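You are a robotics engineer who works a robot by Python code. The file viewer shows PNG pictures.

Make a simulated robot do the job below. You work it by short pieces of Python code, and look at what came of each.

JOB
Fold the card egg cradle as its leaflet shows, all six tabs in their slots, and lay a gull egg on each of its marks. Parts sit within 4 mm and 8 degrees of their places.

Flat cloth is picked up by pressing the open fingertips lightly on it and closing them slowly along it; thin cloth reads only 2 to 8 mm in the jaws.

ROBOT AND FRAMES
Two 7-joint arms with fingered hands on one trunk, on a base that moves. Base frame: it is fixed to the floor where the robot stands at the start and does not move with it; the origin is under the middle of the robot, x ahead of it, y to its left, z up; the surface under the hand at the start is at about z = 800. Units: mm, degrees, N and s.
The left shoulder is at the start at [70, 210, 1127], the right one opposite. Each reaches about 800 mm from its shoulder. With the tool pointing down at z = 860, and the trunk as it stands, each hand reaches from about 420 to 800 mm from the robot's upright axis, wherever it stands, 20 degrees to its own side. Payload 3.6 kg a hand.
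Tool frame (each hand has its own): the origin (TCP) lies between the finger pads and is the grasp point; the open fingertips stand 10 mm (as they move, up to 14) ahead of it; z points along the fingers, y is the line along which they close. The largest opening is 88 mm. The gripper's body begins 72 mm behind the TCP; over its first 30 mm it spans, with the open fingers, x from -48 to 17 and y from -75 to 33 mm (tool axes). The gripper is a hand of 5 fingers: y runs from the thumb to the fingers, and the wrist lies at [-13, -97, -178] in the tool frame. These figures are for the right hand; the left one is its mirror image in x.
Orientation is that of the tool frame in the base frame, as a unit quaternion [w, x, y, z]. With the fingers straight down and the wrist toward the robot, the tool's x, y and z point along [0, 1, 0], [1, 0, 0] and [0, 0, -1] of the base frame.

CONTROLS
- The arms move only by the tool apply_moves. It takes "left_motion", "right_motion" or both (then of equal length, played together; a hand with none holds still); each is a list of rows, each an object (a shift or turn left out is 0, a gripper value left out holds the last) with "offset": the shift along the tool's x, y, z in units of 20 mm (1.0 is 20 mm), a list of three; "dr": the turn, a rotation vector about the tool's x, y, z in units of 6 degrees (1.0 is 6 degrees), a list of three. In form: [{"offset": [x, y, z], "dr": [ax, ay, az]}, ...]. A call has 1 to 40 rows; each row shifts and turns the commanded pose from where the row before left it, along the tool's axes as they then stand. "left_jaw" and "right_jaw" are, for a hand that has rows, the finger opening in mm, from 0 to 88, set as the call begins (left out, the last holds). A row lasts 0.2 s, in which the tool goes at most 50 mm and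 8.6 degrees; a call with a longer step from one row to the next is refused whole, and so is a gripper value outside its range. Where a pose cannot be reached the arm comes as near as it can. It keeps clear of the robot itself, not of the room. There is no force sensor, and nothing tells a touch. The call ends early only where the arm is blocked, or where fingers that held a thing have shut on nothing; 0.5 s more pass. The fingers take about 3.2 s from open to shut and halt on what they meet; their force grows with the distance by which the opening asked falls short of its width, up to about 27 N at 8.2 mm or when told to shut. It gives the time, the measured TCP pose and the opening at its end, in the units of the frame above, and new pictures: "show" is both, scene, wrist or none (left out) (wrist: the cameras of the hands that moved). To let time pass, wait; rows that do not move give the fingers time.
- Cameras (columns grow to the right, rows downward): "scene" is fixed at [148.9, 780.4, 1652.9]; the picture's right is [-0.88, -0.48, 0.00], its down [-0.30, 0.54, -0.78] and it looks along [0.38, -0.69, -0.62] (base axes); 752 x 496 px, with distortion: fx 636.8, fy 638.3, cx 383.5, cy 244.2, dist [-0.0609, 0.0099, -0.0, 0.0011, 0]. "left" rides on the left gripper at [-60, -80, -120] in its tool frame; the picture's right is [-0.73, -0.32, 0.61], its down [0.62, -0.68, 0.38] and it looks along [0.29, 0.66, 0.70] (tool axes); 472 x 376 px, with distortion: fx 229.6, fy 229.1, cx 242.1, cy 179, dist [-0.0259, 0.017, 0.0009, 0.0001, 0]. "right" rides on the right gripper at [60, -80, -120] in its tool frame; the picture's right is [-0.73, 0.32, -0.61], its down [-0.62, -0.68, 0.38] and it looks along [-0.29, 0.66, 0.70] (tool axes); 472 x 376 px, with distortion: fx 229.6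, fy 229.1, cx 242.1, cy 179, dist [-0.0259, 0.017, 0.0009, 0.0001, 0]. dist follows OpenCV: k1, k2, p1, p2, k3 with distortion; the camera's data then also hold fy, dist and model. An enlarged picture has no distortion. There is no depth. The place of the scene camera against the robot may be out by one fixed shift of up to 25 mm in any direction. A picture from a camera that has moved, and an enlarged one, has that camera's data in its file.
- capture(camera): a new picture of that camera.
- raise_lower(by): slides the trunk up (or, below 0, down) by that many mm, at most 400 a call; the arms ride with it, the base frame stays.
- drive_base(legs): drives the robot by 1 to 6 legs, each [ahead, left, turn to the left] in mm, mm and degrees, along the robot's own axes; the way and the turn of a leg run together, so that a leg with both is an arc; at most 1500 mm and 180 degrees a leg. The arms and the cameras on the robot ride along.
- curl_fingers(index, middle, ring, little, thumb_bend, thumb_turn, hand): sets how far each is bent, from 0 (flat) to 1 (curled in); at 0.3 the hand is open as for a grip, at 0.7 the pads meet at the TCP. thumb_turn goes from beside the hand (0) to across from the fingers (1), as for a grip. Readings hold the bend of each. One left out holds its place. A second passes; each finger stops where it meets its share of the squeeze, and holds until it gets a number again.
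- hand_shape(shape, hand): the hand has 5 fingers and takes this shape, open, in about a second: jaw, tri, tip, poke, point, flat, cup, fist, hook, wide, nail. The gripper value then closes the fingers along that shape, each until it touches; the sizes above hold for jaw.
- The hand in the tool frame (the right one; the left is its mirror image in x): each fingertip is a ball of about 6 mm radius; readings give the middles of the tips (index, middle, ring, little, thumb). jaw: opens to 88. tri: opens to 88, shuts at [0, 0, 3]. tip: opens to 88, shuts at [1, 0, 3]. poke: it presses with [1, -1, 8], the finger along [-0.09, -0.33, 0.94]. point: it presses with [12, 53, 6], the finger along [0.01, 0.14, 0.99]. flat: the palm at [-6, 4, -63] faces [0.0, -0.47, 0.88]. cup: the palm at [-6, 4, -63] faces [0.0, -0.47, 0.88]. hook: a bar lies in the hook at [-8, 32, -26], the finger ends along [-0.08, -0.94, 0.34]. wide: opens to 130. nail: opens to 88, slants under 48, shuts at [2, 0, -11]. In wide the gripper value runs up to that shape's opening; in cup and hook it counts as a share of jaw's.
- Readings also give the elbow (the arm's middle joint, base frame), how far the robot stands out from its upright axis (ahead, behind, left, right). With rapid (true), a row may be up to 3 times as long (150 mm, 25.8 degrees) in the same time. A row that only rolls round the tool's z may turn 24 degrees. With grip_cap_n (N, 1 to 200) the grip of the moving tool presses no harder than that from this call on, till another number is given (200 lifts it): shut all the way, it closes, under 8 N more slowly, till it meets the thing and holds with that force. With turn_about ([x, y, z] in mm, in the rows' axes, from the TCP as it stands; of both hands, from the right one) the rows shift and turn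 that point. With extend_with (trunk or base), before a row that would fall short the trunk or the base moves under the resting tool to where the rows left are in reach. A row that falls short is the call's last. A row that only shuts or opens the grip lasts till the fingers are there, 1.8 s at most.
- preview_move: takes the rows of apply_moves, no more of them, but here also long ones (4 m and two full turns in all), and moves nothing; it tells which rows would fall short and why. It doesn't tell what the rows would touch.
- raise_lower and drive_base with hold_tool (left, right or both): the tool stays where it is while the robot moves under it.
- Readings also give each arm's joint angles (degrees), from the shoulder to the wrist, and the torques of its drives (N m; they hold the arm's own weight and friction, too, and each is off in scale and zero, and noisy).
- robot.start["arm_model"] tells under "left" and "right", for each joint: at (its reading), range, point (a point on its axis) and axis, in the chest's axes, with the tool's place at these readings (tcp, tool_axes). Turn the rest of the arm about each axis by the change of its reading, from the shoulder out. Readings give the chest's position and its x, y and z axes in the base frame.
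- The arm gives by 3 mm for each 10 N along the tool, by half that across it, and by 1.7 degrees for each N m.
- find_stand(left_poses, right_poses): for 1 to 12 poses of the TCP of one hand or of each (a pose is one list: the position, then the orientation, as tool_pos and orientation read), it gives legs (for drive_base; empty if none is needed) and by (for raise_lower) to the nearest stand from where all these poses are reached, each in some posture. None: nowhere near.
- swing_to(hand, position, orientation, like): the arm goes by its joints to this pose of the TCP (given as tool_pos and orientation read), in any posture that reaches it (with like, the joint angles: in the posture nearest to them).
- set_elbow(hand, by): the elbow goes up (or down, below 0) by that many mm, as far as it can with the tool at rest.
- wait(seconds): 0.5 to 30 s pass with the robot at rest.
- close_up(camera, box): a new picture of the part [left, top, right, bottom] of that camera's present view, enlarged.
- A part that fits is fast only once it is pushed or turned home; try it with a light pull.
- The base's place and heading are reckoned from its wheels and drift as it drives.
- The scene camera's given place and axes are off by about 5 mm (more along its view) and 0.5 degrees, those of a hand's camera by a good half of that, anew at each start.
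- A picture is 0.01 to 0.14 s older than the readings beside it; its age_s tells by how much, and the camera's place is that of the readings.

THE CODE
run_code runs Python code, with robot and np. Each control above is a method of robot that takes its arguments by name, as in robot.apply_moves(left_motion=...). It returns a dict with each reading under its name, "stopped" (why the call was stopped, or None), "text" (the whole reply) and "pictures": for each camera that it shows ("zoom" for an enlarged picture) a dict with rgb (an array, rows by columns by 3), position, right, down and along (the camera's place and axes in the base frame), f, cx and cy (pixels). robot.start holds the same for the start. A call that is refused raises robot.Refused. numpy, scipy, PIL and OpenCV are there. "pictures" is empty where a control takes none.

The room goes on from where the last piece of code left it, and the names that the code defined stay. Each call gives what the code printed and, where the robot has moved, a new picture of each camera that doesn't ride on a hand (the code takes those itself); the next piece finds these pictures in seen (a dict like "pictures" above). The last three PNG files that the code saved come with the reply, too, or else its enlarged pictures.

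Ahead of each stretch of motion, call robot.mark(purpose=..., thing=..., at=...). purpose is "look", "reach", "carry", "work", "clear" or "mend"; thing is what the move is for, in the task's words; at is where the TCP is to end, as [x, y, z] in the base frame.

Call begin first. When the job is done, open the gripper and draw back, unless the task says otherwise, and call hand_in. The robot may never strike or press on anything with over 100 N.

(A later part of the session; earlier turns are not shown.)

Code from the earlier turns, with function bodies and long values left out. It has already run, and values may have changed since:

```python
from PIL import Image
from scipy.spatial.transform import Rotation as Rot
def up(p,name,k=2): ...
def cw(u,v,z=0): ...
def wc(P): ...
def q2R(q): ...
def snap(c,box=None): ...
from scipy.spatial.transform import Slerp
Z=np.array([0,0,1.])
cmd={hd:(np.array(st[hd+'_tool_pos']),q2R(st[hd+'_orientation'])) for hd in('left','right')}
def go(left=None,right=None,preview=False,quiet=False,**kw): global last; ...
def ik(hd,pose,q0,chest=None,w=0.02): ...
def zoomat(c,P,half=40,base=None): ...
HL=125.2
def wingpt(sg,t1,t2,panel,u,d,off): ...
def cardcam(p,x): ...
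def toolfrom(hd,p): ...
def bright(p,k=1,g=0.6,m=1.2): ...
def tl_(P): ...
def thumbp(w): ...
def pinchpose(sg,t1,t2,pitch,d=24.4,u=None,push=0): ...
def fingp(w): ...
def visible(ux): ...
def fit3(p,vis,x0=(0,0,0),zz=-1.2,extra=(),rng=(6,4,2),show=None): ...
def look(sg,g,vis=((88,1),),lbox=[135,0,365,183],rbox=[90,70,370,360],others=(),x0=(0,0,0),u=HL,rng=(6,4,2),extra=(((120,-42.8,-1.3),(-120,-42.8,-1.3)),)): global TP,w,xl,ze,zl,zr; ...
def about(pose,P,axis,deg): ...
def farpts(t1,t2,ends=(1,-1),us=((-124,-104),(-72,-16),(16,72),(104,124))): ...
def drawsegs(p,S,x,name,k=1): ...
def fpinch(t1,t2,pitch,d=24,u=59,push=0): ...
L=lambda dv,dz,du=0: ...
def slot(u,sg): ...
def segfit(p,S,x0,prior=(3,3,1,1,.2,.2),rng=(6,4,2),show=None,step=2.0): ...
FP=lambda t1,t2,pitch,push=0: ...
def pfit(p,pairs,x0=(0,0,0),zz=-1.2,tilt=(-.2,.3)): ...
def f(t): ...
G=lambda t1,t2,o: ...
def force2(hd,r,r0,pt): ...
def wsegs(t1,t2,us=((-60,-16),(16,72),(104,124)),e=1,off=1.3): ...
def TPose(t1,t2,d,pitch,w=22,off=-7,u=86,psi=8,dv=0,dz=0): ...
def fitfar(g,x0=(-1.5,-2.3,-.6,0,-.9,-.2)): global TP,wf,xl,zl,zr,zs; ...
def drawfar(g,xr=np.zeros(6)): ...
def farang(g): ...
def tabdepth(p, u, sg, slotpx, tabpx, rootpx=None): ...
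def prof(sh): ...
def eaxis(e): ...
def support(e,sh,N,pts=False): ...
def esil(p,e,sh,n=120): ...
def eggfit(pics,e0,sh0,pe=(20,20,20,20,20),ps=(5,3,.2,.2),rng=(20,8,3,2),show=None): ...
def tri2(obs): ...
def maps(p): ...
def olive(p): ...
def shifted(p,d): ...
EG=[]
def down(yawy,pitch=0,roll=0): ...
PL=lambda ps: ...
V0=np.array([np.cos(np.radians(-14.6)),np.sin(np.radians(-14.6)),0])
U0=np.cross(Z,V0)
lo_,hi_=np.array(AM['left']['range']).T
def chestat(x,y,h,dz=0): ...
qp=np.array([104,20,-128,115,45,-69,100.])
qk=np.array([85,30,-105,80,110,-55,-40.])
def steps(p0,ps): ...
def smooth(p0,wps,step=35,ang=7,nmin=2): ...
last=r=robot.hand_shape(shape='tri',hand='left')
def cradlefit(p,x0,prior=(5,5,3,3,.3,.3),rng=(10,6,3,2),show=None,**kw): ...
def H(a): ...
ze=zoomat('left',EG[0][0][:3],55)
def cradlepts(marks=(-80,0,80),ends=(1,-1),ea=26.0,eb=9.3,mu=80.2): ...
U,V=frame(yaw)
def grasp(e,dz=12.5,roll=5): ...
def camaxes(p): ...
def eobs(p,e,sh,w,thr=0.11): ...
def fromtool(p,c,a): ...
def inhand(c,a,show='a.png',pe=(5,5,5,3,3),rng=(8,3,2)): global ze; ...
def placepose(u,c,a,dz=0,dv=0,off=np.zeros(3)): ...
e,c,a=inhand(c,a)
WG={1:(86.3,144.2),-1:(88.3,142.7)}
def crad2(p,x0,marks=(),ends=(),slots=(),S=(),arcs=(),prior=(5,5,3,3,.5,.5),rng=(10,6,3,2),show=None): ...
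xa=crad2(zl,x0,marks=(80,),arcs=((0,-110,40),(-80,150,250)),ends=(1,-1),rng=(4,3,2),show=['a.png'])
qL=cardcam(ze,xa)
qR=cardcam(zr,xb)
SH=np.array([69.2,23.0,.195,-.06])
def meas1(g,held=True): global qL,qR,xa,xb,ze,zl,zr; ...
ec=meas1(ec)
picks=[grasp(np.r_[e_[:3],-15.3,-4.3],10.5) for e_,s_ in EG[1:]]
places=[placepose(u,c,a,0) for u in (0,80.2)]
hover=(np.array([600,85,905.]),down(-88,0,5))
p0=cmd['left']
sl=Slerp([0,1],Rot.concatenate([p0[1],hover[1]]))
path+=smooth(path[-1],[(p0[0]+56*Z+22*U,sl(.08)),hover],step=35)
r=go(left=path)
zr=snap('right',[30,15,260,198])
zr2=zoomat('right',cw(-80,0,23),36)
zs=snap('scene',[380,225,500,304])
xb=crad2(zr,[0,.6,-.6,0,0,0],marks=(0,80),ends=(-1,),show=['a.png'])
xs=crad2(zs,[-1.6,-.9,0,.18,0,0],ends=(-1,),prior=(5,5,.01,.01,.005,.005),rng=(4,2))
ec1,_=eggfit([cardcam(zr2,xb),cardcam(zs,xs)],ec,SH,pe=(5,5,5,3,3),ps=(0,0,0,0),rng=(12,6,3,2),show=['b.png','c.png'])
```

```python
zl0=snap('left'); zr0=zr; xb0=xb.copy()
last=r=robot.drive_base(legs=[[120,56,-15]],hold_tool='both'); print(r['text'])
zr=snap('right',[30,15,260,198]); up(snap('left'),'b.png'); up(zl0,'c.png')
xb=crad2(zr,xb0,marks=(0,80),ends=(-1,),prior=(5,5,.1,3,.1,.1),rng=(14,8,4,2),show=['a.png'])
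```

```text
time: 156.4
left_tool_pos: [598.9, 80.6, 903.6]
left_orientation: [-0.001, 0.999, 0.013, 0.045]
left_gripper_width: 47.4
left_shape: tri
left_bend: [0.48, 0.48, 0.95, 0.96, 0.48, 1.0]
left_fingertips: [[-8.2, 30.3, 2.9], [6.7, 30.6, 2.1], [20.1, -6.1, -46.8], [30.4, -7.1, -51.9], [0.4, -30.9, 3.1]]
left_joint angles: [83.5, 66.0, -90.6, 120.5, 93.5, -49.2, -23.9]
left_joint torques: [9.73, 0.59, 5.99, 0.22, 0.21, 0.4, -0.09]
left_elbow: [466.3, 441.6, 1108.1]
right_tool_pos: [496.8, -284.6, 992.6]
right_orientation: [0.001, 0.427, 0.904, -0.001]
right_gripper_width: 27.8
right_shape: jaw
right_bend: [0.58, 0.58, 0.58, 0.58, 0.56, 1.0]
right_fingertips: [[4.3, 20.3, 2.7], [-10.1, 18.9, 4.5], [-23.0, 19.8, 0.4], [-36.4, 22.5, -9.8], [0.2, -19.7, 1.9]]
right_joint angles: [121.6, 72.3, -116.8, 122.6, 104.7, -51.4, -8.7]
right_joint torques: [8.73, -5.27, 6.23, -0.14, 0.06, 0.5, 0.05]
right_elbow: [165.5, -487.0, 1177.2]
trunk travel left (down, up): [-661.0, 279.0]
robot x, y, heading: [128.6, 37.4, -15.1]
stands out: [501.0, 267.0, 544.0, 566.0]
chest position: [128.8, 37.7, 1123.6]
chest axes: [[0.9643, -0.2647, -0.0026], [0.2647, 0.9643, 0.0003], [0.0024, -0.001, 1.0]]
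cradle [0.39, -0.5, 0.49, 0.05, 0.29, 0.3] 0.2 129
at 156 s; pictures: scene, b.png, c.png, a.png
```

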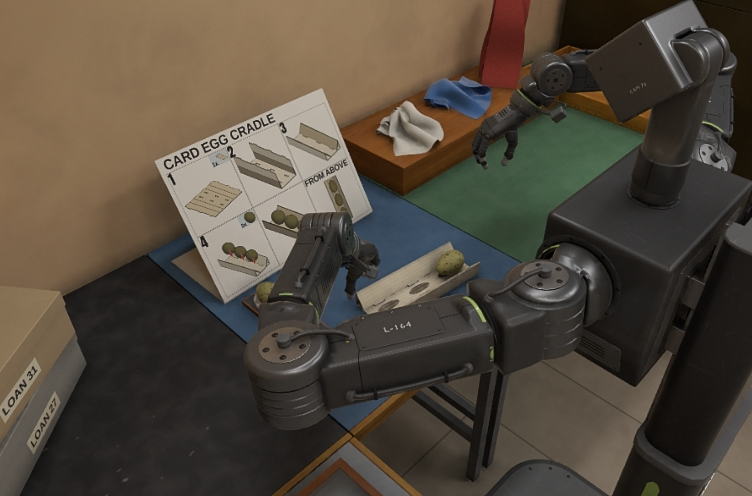

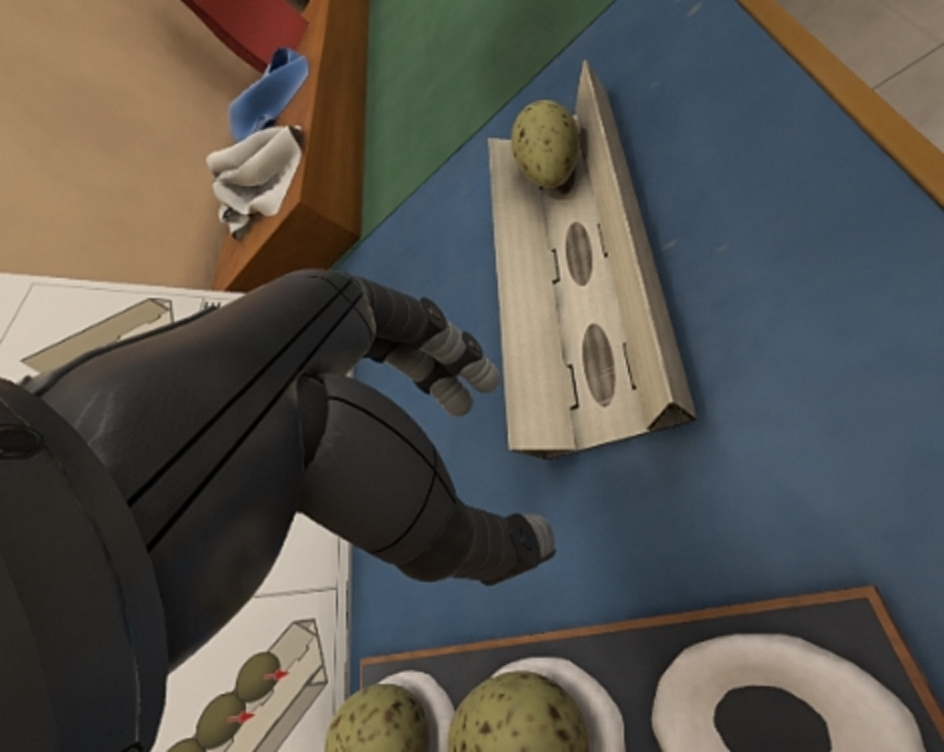

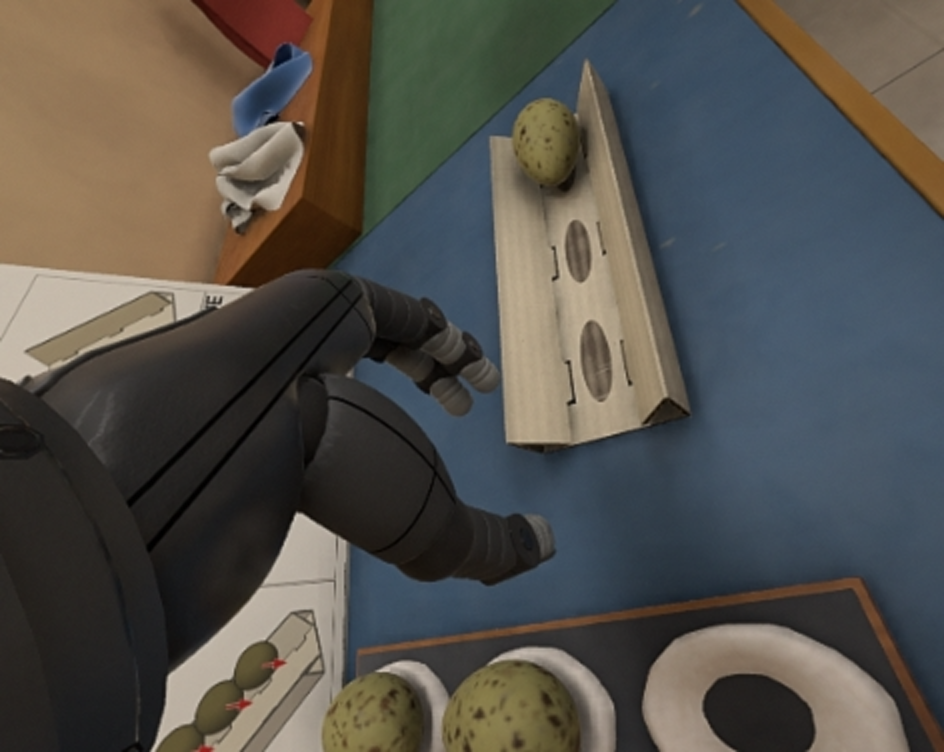

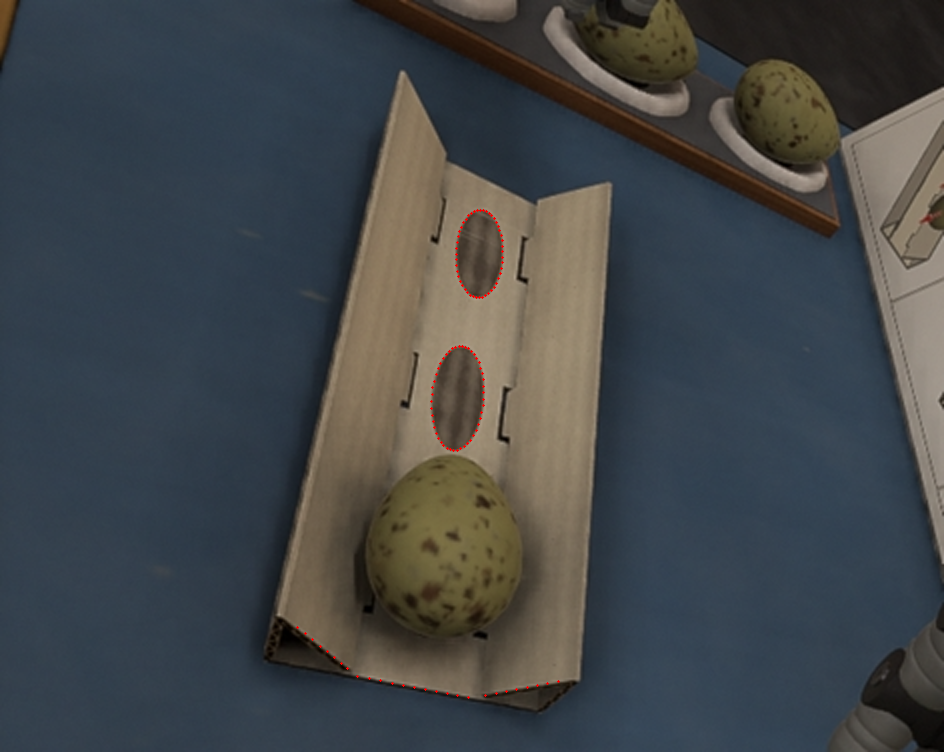

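```python
for hd in ('left','right'): cmd[hd]=(np.array(last[hd+'_tool_pos']),q2R(last[hd+'_orientation']))
print(type(cmd['left'][1]))
def grasp2(e): P,R=grasp(e); return (P+R.apply([0.6,-1.2,1.6]),R)
e2=np.array([684.2,145.7,833.4,-15.4,-4.3]); g2=grasp2(e2)
path=smooth(cmd['left'],[(g2[0]+42*Z-12*U0-14*V0,down(-103,0,5)),(g2[0]+22*Z,g2[1])],step=28)
for p in path: print(p[0]-g2[0])
r=go(left=path,left_jaw=62); print(r['left_fingertips'])
def pre(e):
    global ze
    ze=snap('left',[180,160,330,280]); ze['maskhand']=True
    e,_=eggfit([ze],e,SH,pe=(8,8,8,2,1),ps=(0,0,0,0),show=['a.png'],rng=(20,8,3,2))
    P,R=toolfrom('left',ze); c=R.T@(e[:3]-P); a=R.T@eaxis(e); print('egg in tool',c.round(2).tolist(),a.round(3).tolist()); return e,c,a
e,c,a=pre(e2)
CG=np.array([6.3,-.3,12.7]); print('to go',cmd['left'][1].apply(c-CG))
```

```text
<class 'scipy.spatial.transform._rotation.Rotation'>
[-67.1 -51.7  58.1]
[-47.7 -32.1  54.3]
[-27.6 -15.3  47.2]
[-10.6  -4.7  36.9]
[ 0.  0. 22.]
t 158.6 stopped None
left tcp(card) [241.4  45.4  62.7] err [-0.9  2.3 -0.9] rot err [0.08, -0.15, -0.09] w 61.3
   q [76.3, 61.6, -85.5, 91.1, 116.7, -62.7, -72.4] tau [12.31, 1.2, 6.23, 0.38, 0.43, 0.16, -0.07]
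right tcp(card) [-227.1   32.2  189.5] err [ 0.3 -0.2  0.1] rot err [0.15, 0.05, -0.0] w 27.8
   q [121.6, 72.3, -116.8, 122.6, 104.7, -51.4, -8.7] tau [8.95, -5.03, 6.06, 0.21, 0.13, 0.47, 0.11]
[[-7.6, 37.8, 3.3], [7.1, 36.1, 2.7], [20.1, -6.1, -46.8], [30.4, -7.1, -51.9], [0.8, -38.2, 2.5]]
[685.33, 146.19, 833.11, -15.47, -4.35, 69.2, 23.0, 0.2, -0.06] n [71] res 0.057
egg in tool [2.16, -3.61, 32.05] [0.987, -0.001, 0.161]
to go [ -1.5   3.8 -19.6]
at 159 s; pictures: scene, a.png
```

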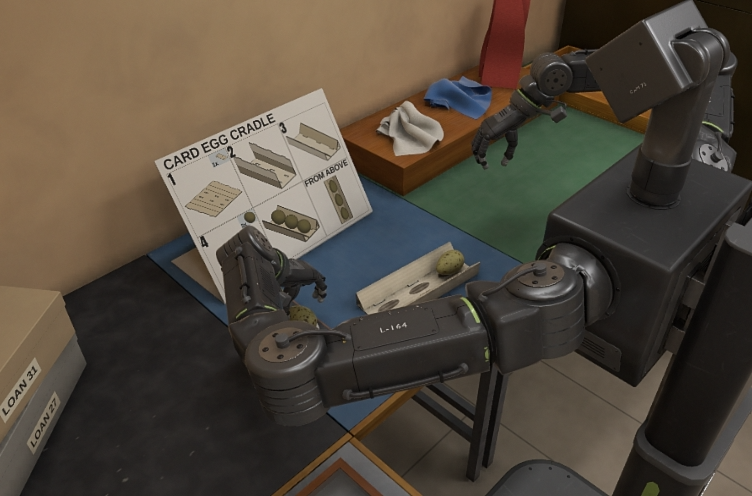

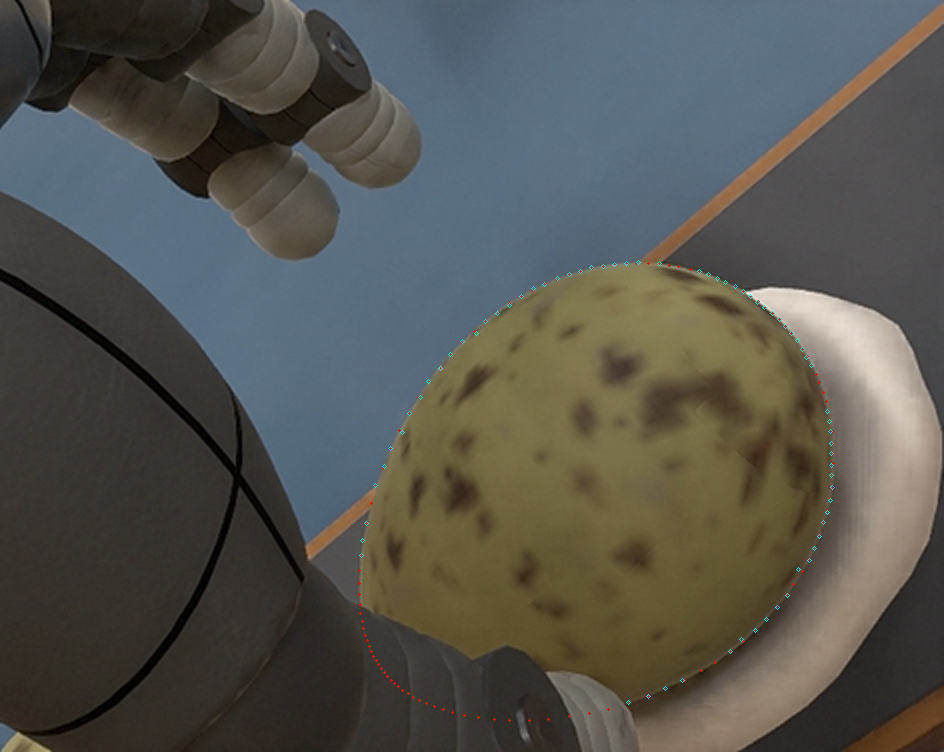

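```python
def take(c,a,name,dest):
    p0=cmd['left']; d=p0[1].apply(c-CG)
    go(left=[(p0[0]+d*[.9,.9,.55],p0[1]),(p0[0]+d,p0[1])],quiet=True)
    e,c,a=inhand(CG,a,pe=(5,5,5,1,1)); d=c-CG
    assert np.linalg.norm(d)<4,d
    p0=cmd['left']; p1=(p0[0]+p0[1].apply(d*.8),p0[1]) if np.linalg.norm(d)>1 else p0
    r=go(left=[p1]*7,left_jaw=0,grip_cap_n=5,quiet=True); print(r['left_fingertips'],r['left_gripper_width'])
    e,c,a=inhand(CG,a,pe=(5,5,5,1,1)); assert 35<r['left_gripper_width']<46 and np.linalg.norm(c-CG)<3.5
    robot.mark(purpose='carry',thing=name,at=placepose(dest,c,a,0)[0].tolist())
    r=go(left=[(p1[0]+3*Z,p1[1]),(p1[0]+8*Z,p1[1])],quiet=True); print(r['left_gripper_width'])
    return inhand(c,a,show='b.png',pe=(5,5,5,1,1))
e,c,a=take(c,a,'second gull egg to its mark',0)
oL=-0.2*U-1.3*V-2.2*Z
def carrypath(u,c,a):
    pp=placepose(u,c,a,12,off=oL); p0=cmd['left']; sl=Slerp([0,1],Rot.concatenate([p0[1],pp[1]]))
    return smooth(p0,[(p0[0]+26*Z-14*U0,sl(.04)),((p0[0]+pp[0])/2+[0,0,40]+15*V0,sl(.5)),(pp[0]+30*Z+10*U+4*V,sl(.97)),pp],step=30,ang=7)
path=carrypath(0,c,a)
for p in path: print(wc(p[0]+p[1].apply(c)),np.linalg.norm(p[0]+p[1].apply(c)-EG[2][0][:3]).round(0))
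go(left=path,preview=True)
```

```text
[684.4, 146.82, 831.84, -15.35, -4.57, 69.2, 23.0, 0.2, -0.06] n [56] res 0.05
egg in tool [6.32, 1.09, 12.97] [0.987, -0.002, 0.163]
[[-6.9, 24.2, 4.3], [6.3, 23.7, 2.9], [20.6, -5.6, -50.9], [30.5, -7.3, -55.5], [0.2, -27.6, 1.5]] 38.0
[685.06, 146.49, 832.78, -15.42, -4.65, 69.2, 23.0, 0.2, -0.06] n [58] res 0.047
egg in tool [6.49, -0.34, 12.92] [0.986, -0.002, 0.165]
38.2
[683.43, 147.83, 839.69, -15.28, -4.64, 69.2, 23.0, 0.2, -0.06] n [58] res 0.053
egg in tool [6.6, -0.31, 13.21] [0.986, -0.004, 0.166]
[239.1  49.1  55. ] 96.0
[230.1  49.9  65.7] 100.0
[218.   50.3  68.6] 104.0
[202.9  49.9  71.3] 111.0
[185.1  48.5  73.4] 121.0
[165.4  46.2  74.9] 135.0
[144.7  43.   75.7] 152.0
[124.   39.2  76. ] 169.0
[101.8  33.9  75.6] 189.0
[78.4 27.1 74.4] 211.0
[55.9 19.8 72.5] 233.0
[36.3 13.  69.8] 253.0
[20.9  7.4 66.6] 268.0
[10.3  3.2 63. ] 279.0
[ 3.8  0.5 49.8] 285.0
[-0.2 -1.3 32.8] 289.0
every row is in reach
left fingertips at the last pose, as now bent (base frame): [[568.0, -83.0, 843.0], [573.0, -70.0, 845.0], [549.0, -51.0, 902.0], [553.0, -42.0, 908.0], [522.0, -57.0, 845.0]]
at 162 s; pictures: scene, a.png, b.png
```

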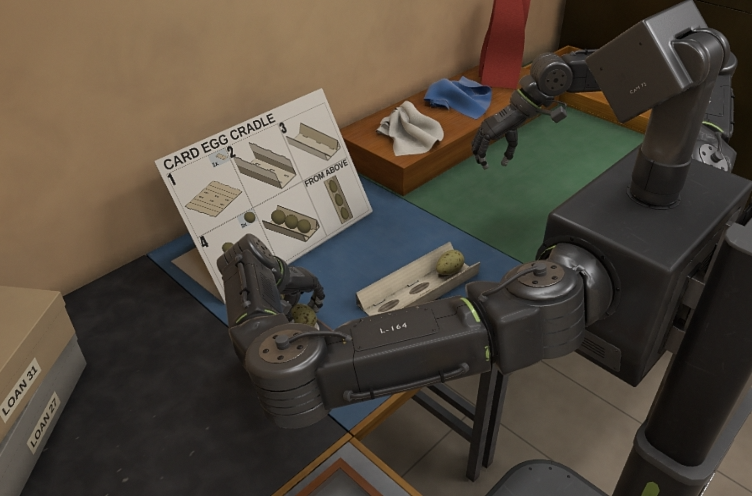

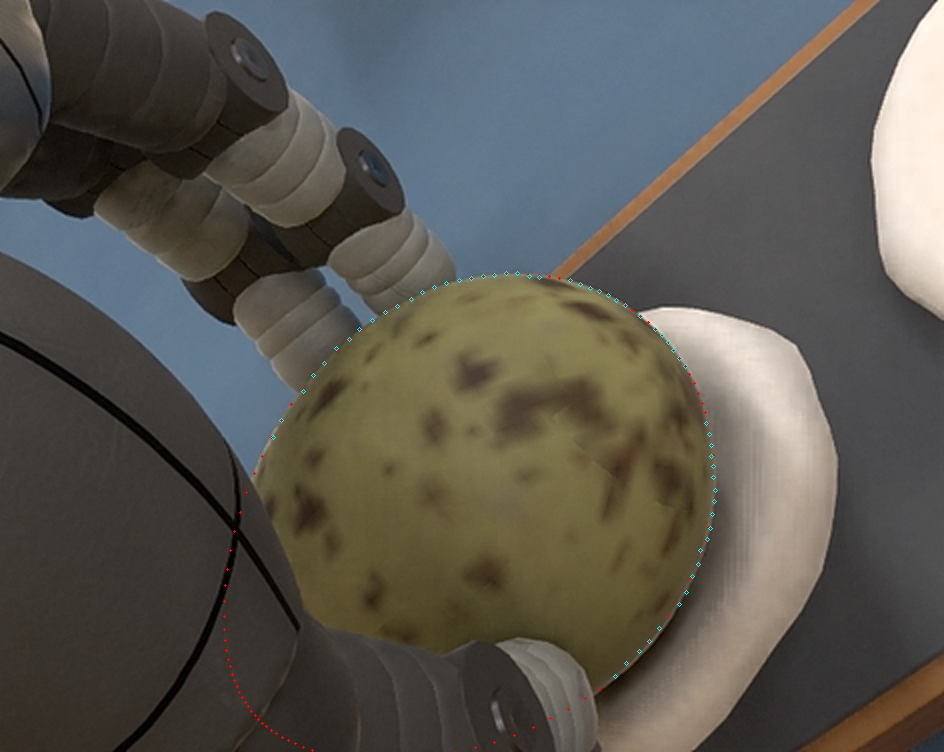

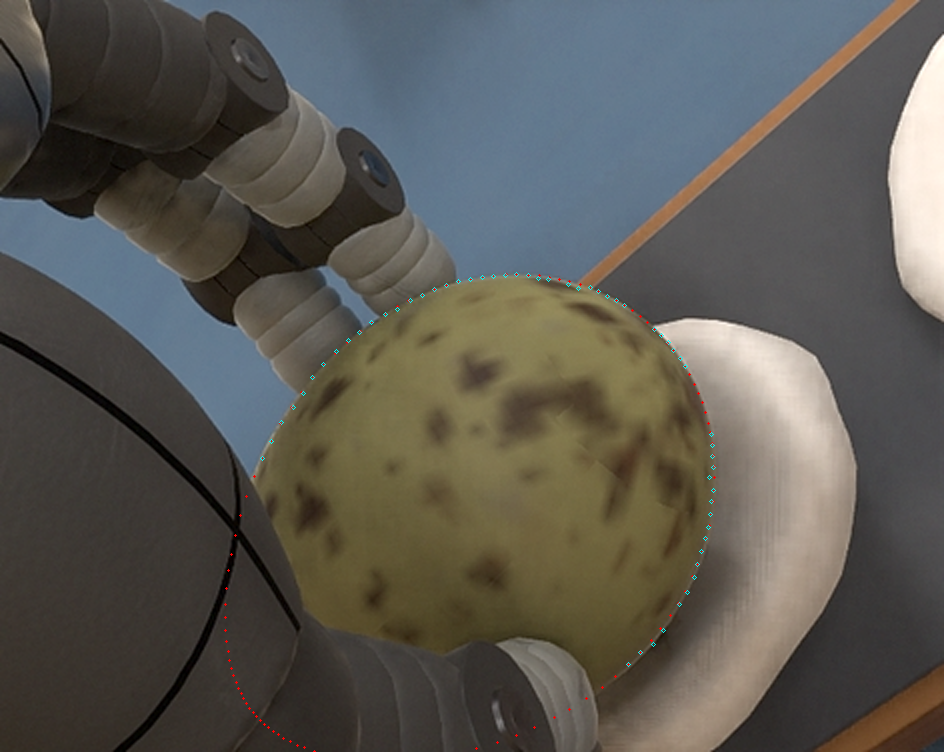

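```python
r=go(left=path); print(r['left_fingertips'])
e,c,a=inhand(c,a,pe=(5,5,5,1,1))
zl=snap('left',[130,90,440,337]); zr=snap('right',[30,15,260,198])
Image.fromarray(bright(zl,2,.8,1.2)).save('b.png'); Image.fromarray(bright(zr,2,.8,1.2)).save('c.png')
```

```text
t 166.0 stopped None
left tcp(card) [-6.4  1.1 44. ] err [ 1.6  2.2 -1.4] rot err [0.06, 0.02, 0.1] w 38.0
   q [98.4, 17.8, -117.5, 121.9, 46.3, -77.7, 107.8] tau [13.04, -0.49, 5.24, -0.12, -0.37, -0.13, -0.08]
right tcp(card) [-227.8   32.2  189.4] err [-0.4 -0.3  0. ] rot err [0.0, 0.0, 0.0] w 27.8
   q [121.8, 72.3, -116.7, 122.6, 104.8, -51.6, -8.7] tau [8.8, -4.49, 5.74, 0.15, 0.11, 0.52, 0.07]
[[-6.9, 24.2, 4.3], [6.3, 23.7, 2.9], [21.1, -5.4, -52.6], [30.9, -4.5, -57.9], [0.2, -27.6, 1.5]]
[551.18, -62.04, 833.96, 66.69, -4.81, 69.2, 23.0, 0.2, -0.06] n [61] res 0.058
egg in tool [6.66, -0.81, 12.41] [0.986, 0.024, 0.167]
at 166 s; pictures: scene, a.png, b.png, c.png
```

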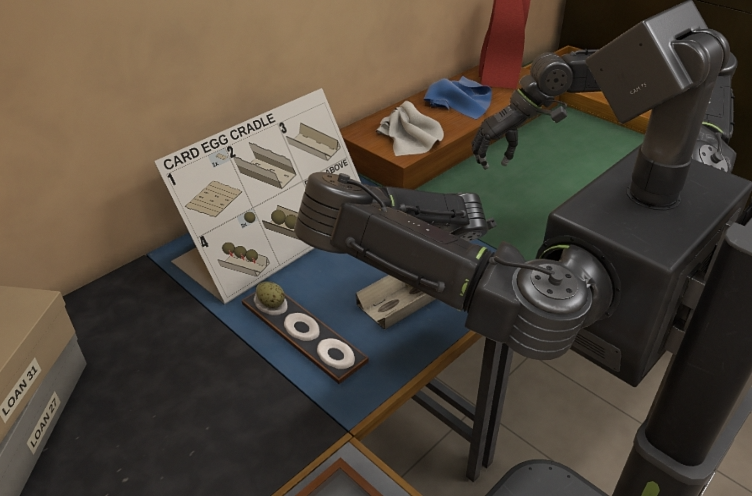

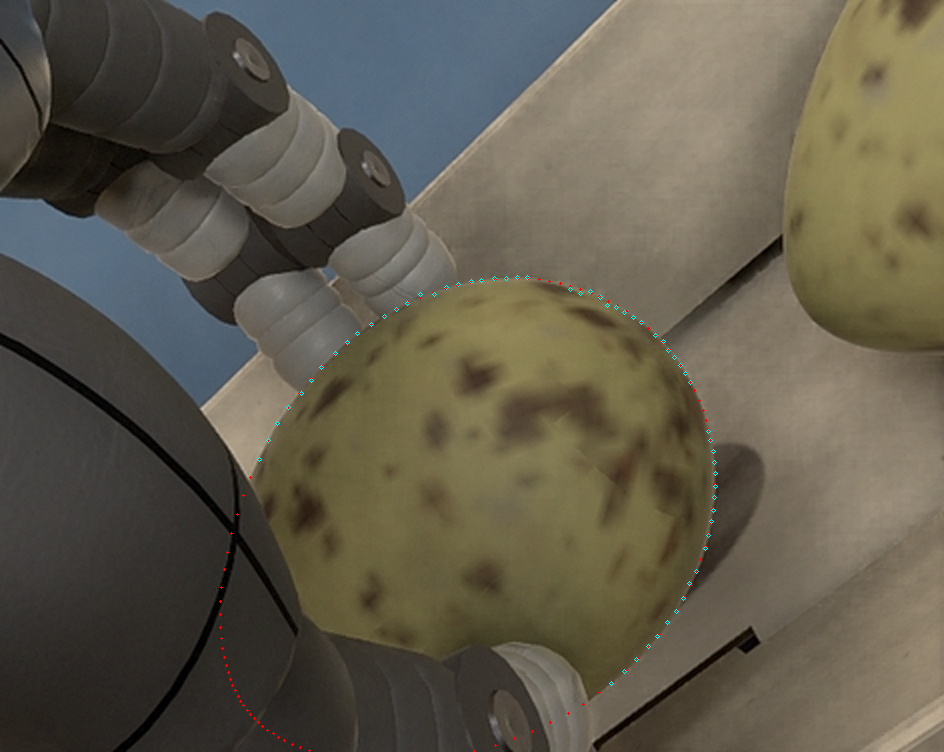

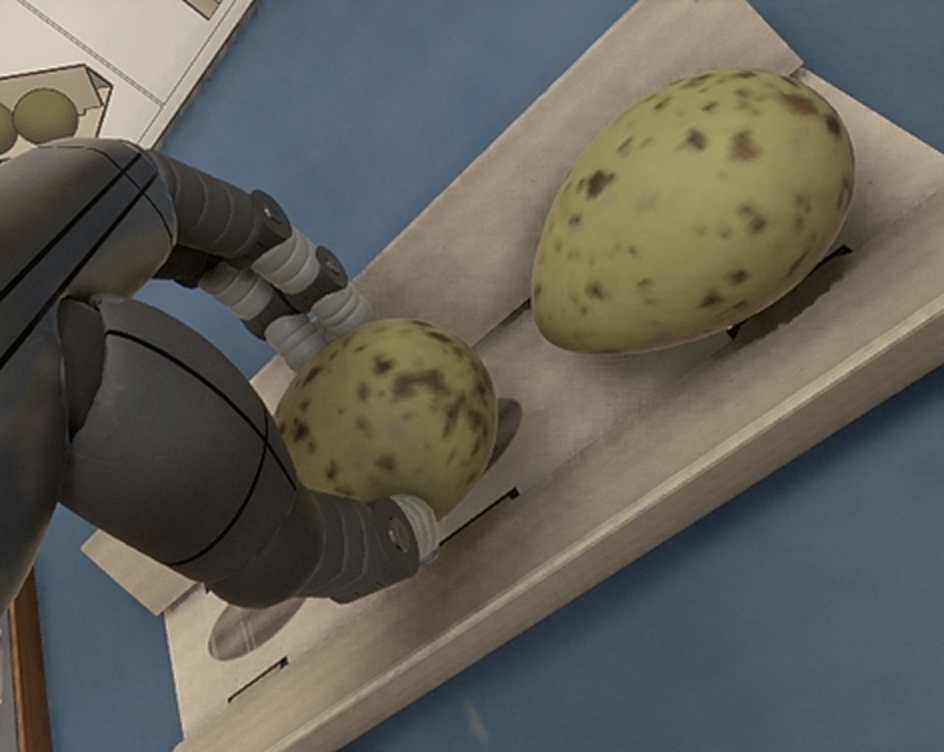

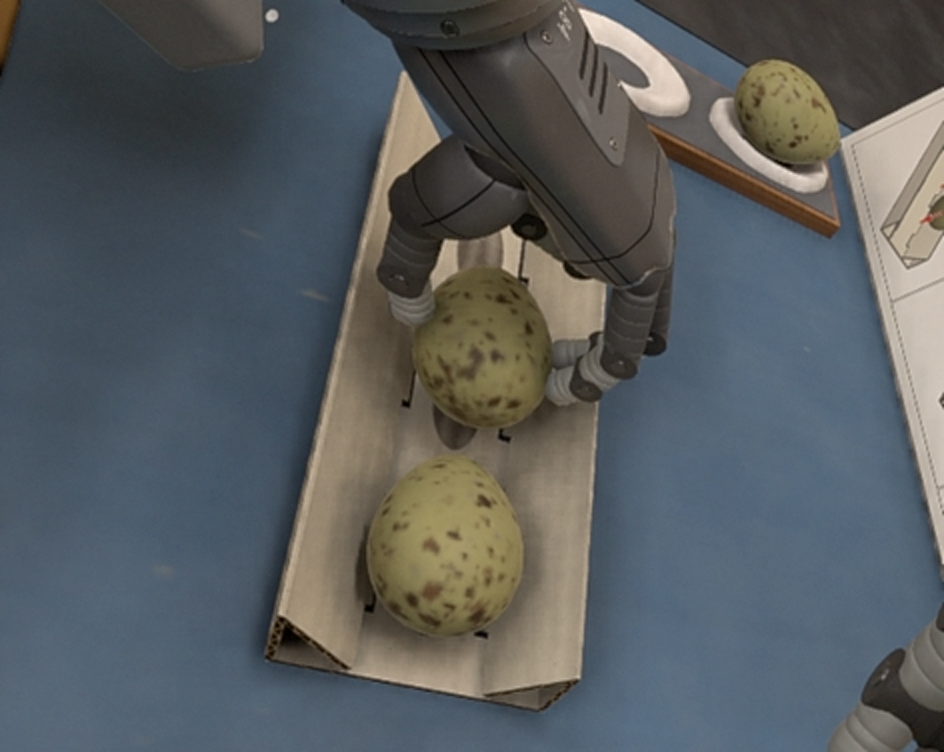

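```python
xbr=xb.copy()
LM=[[(0,240),(240,440),(310,610),(490,628),(560,635),(630,700),(630,760),(0,760)]]
def meas2(g,first=False):
    global zl,zr,ze,xa,xb,qL,qR
    zl=snap('left',[130,75,470,346]); zr=snap('right',[30,15,260,198]); ze=snap('left',[180,150,330,270]); zr2=zoomat('right',cw(0,0,g[2]),30)
    xa=crad2(zl,xa,arcs=((80,-110,30),)+(((0,155,240),) if first else ()),ends=(1,),S=[((-HL,-10,0),(-HL,17,0)),((-HL,-10,0),(-HL,17,0)),(wingpt(1,*WG[1],2,-HL,8,-1.3),wingpt(1,*WG[1],2,-HL,33,-1.3))],rng=(10,6,3,2),show=['a.png'])
    xb=crad2(zr,xbr,arcs=(((0,150,225),) if first else ()),ends=(-1,),prior=(5,5,.1,.02,.02,.02),rng=(4,2))
    qL=cardcam(ze,xa); qR=cardcam(zr2,xb); qL['mask']=LM; qR['mask']=[[(150,100),(330,100),(330,260),(310,400),(150,400)]]
    eggfit([cardcam(zl,xa),cardcam(zr,xb)],ec1,SH,pe=(5,5,5,3,3),ps=(0,0,0,0),rng=(8,3,2))
    return eggfit([qL,qR],g,SH,pe=(5,5,5,3,3),ps=(0,0,0,0),rng=(12,6,3,2),show=['b.png','c.png'])[0]
ec=meas2([1,0,33.5,0,-4.3],True)
```

```text
cradle [-0.99, 1.37, -2.47, 0.11, -0.2, 0.27] 0.02 94
cradle [0.31, -0.49, 0.49, 0.05, 0.29, 0.29] 0.02 53
[-80.74, -0.72, 22.37, -0.16, -4.26, 69.2, 23.0, 0.2, -0.06] n [113, 111] res 0.166
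[0.98, 0.53, 31.95, 0.92, -2.62, 69.2, 23.0, 0.2, -0.06] n [61, 72] res 0.109
at 166 s; pictures: a.png, b.png, c.png
```

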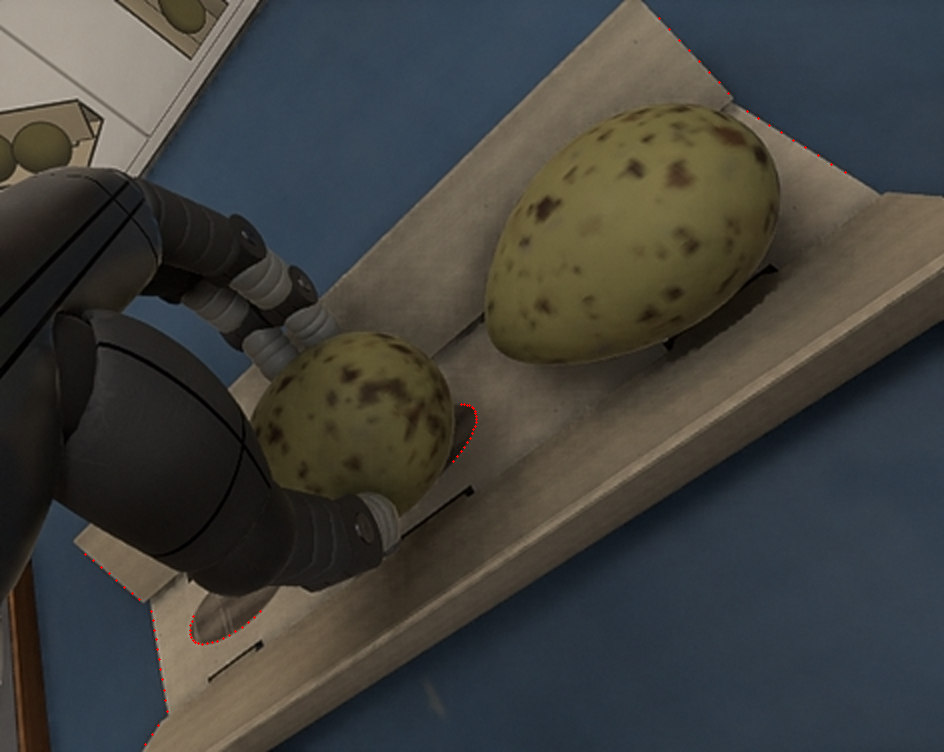

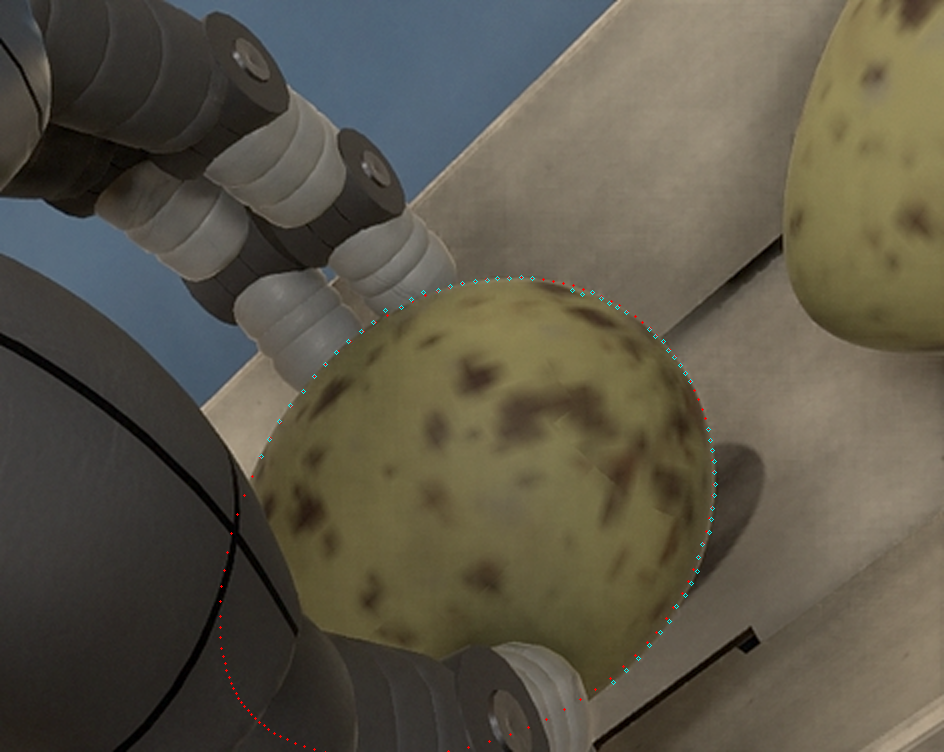

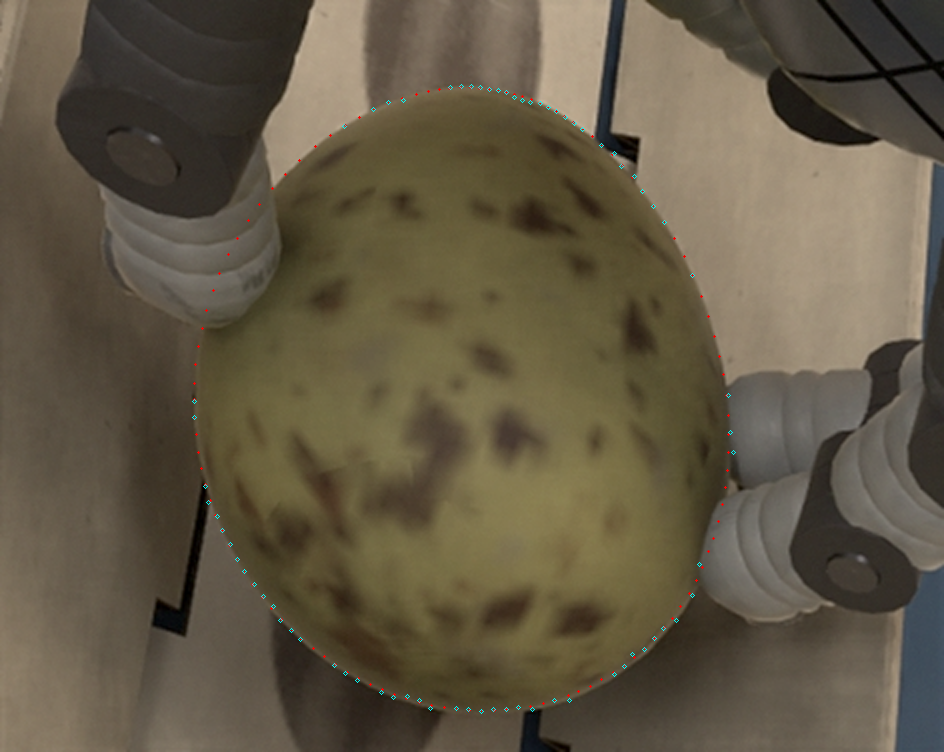

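```python
p0=cmd['left']; d=-0.9*U-0.3*V
r=go(left=[(p0[0]+d*.8-5.5*Z,p0[1]),(p0[0]+d-8.5*Z,p0[1]),(p0[0]+d-9.3*Z,p0[1])]); print(r['left_fingertips'])
ec=meas2([0,0,22.7,0.5,-3.5])
```

```text
t 167.4 stopped None
left tcp(card) [-8.1 -1.  35.6] err [ 0.8  0.3 -0.5] rot err [0.06, 0.02, 0.1] w 38.0
   q [101.3, 14.8, -122.3, 121.0, 46.6, -74.1, 112.0] tau [12.36, 0.52, 4.57, 0.14, -0.41, -0.14, 0.0]
right tcp(card) [-228.    32.2  189.3] err [-0.6 -0.2 -0.1] rot err [0.0, 0.0, 0.0] w 27.8
   q [121.6, 72.3, -116.8, 122.6, 104.7, -51.5, -8.7] tau [8.85, -4.13, 5.81, -0.01, 0.07, 0.54, 0.07]
[[-6.9, 24.2, 4.3], [8.4, 24.4, 2.4], [21.1, -5.4, -52.6], [30.9, -4.5, -57.9], [-1.2, -27.6, 1.7]]
cradle [-2.05, 0.58, -3.41, -0.01, -0.34, 0.24] 0.02 72
cradle [0.52, -1.47, 0.49, 0.05, 0.29, 0.29] 0.13 33
[-80.74, -0.9, 22.33, -0.32, -3.85, 69.2, 23.0, 0.2, -0.06] n [116, 114] res 0.194
[-1.4, 0.0, 23.21, -0.99, -2.32, 69.2, 23.0, 0.2, -0.06] n [62, 77] res 0.086
at 167 s; pictures: scene, a.png, b.png, c.png
```

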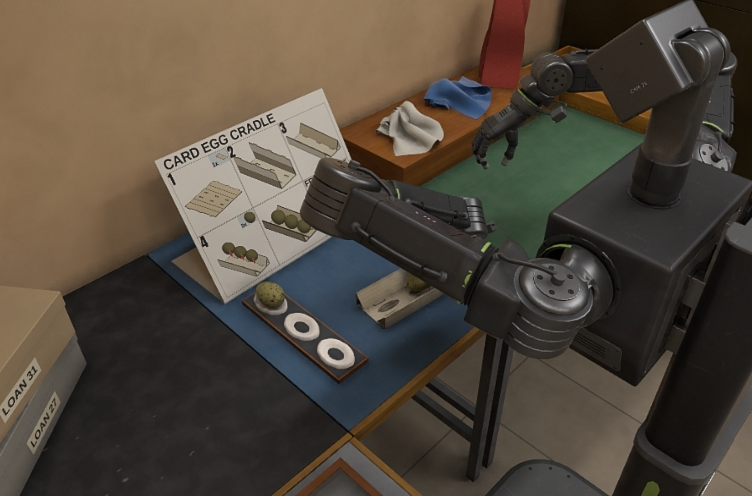

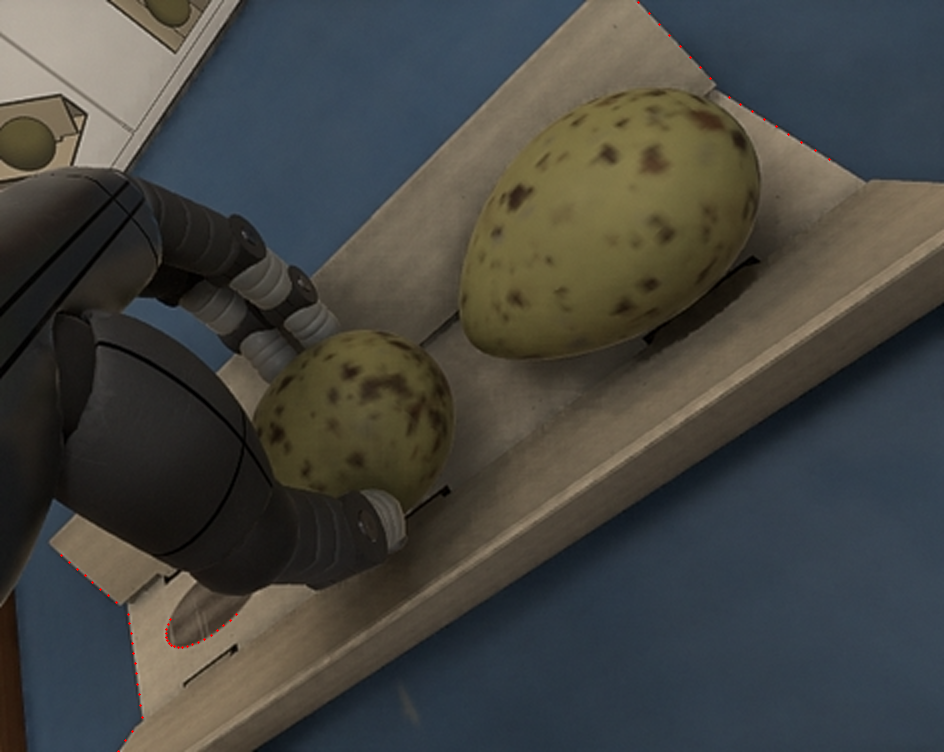

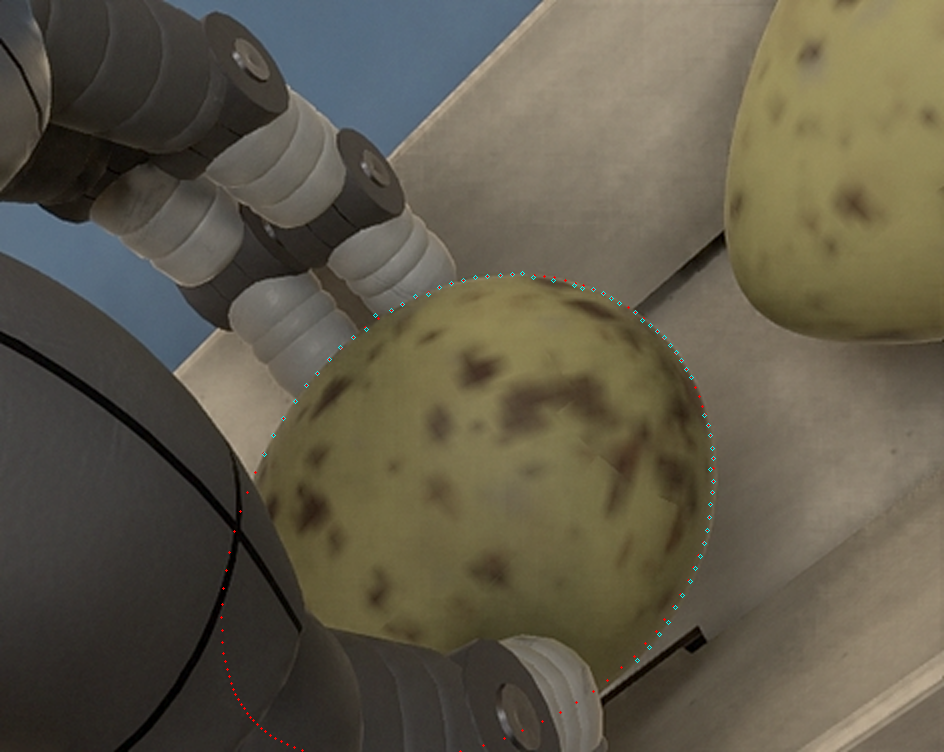

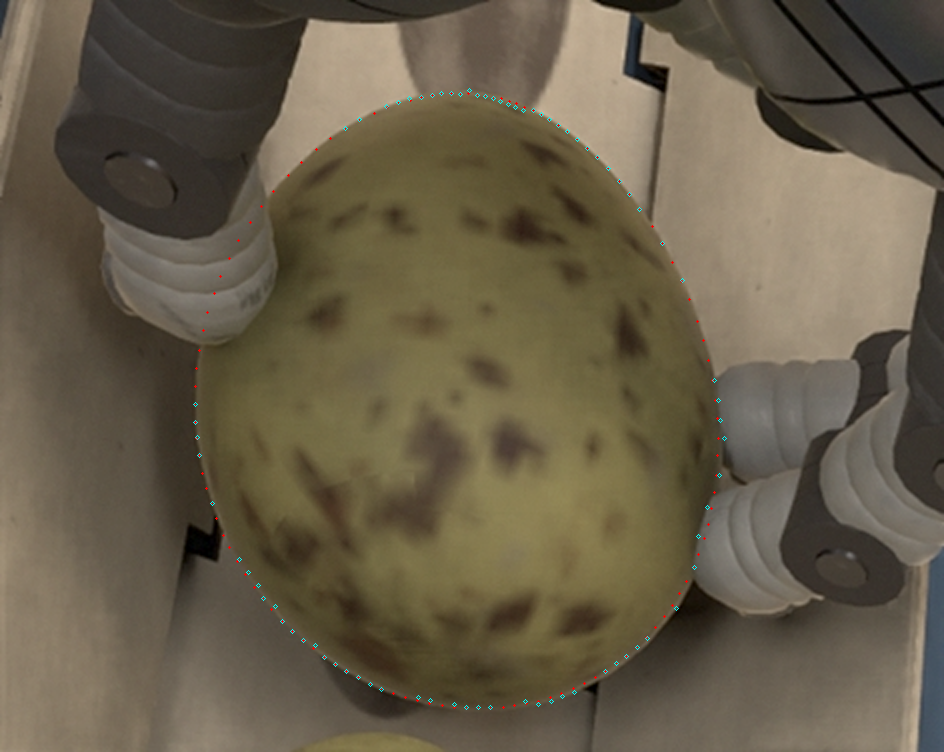

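```python
p0=cmd['left']
r=go(left=[(p0[0]+0.9*U-0.5*Z,p0[1])],quiet=True)
robot.mark(purpose='clear',thing='second gull egg',at=(cmd['left'][0]+50*Z).tolist())
r=go(left=[cmd['left']],left_jaw=48,quiet=True); print(r['left_fingertips'],r['time'])
ec=meas2([0,0,22.7,0,-3.5])
```

```text
[[-7.4, 30.0, 3.7], [8.6, 29.2, 4.8], [20.8, -6.9, -48.7], [31.0, -8.0, -53.5], [-0.4, -30.8, 1.8]] 169.7
cradle [-2.66, -0.2, -1.34, 0.11, -0.28, 0.21] 0.02 71
cradle [0.44, -1.54, 0.49, 0.05, 0.29, 0.29] 0.05 33
[-80.7, -0.83, 22.42, -0.1, -3.91, 69.2, 23.0, 0.2, -0.06] n [113, 110] res 0.175
[0.68, -0.57, 21.57, -0.07, -3.31, 69.2, 23.0, 0.2, -0.06] n [59, 74] res 0.086
at 170 s; pictures: scene, a.png, b.png, c.png
```

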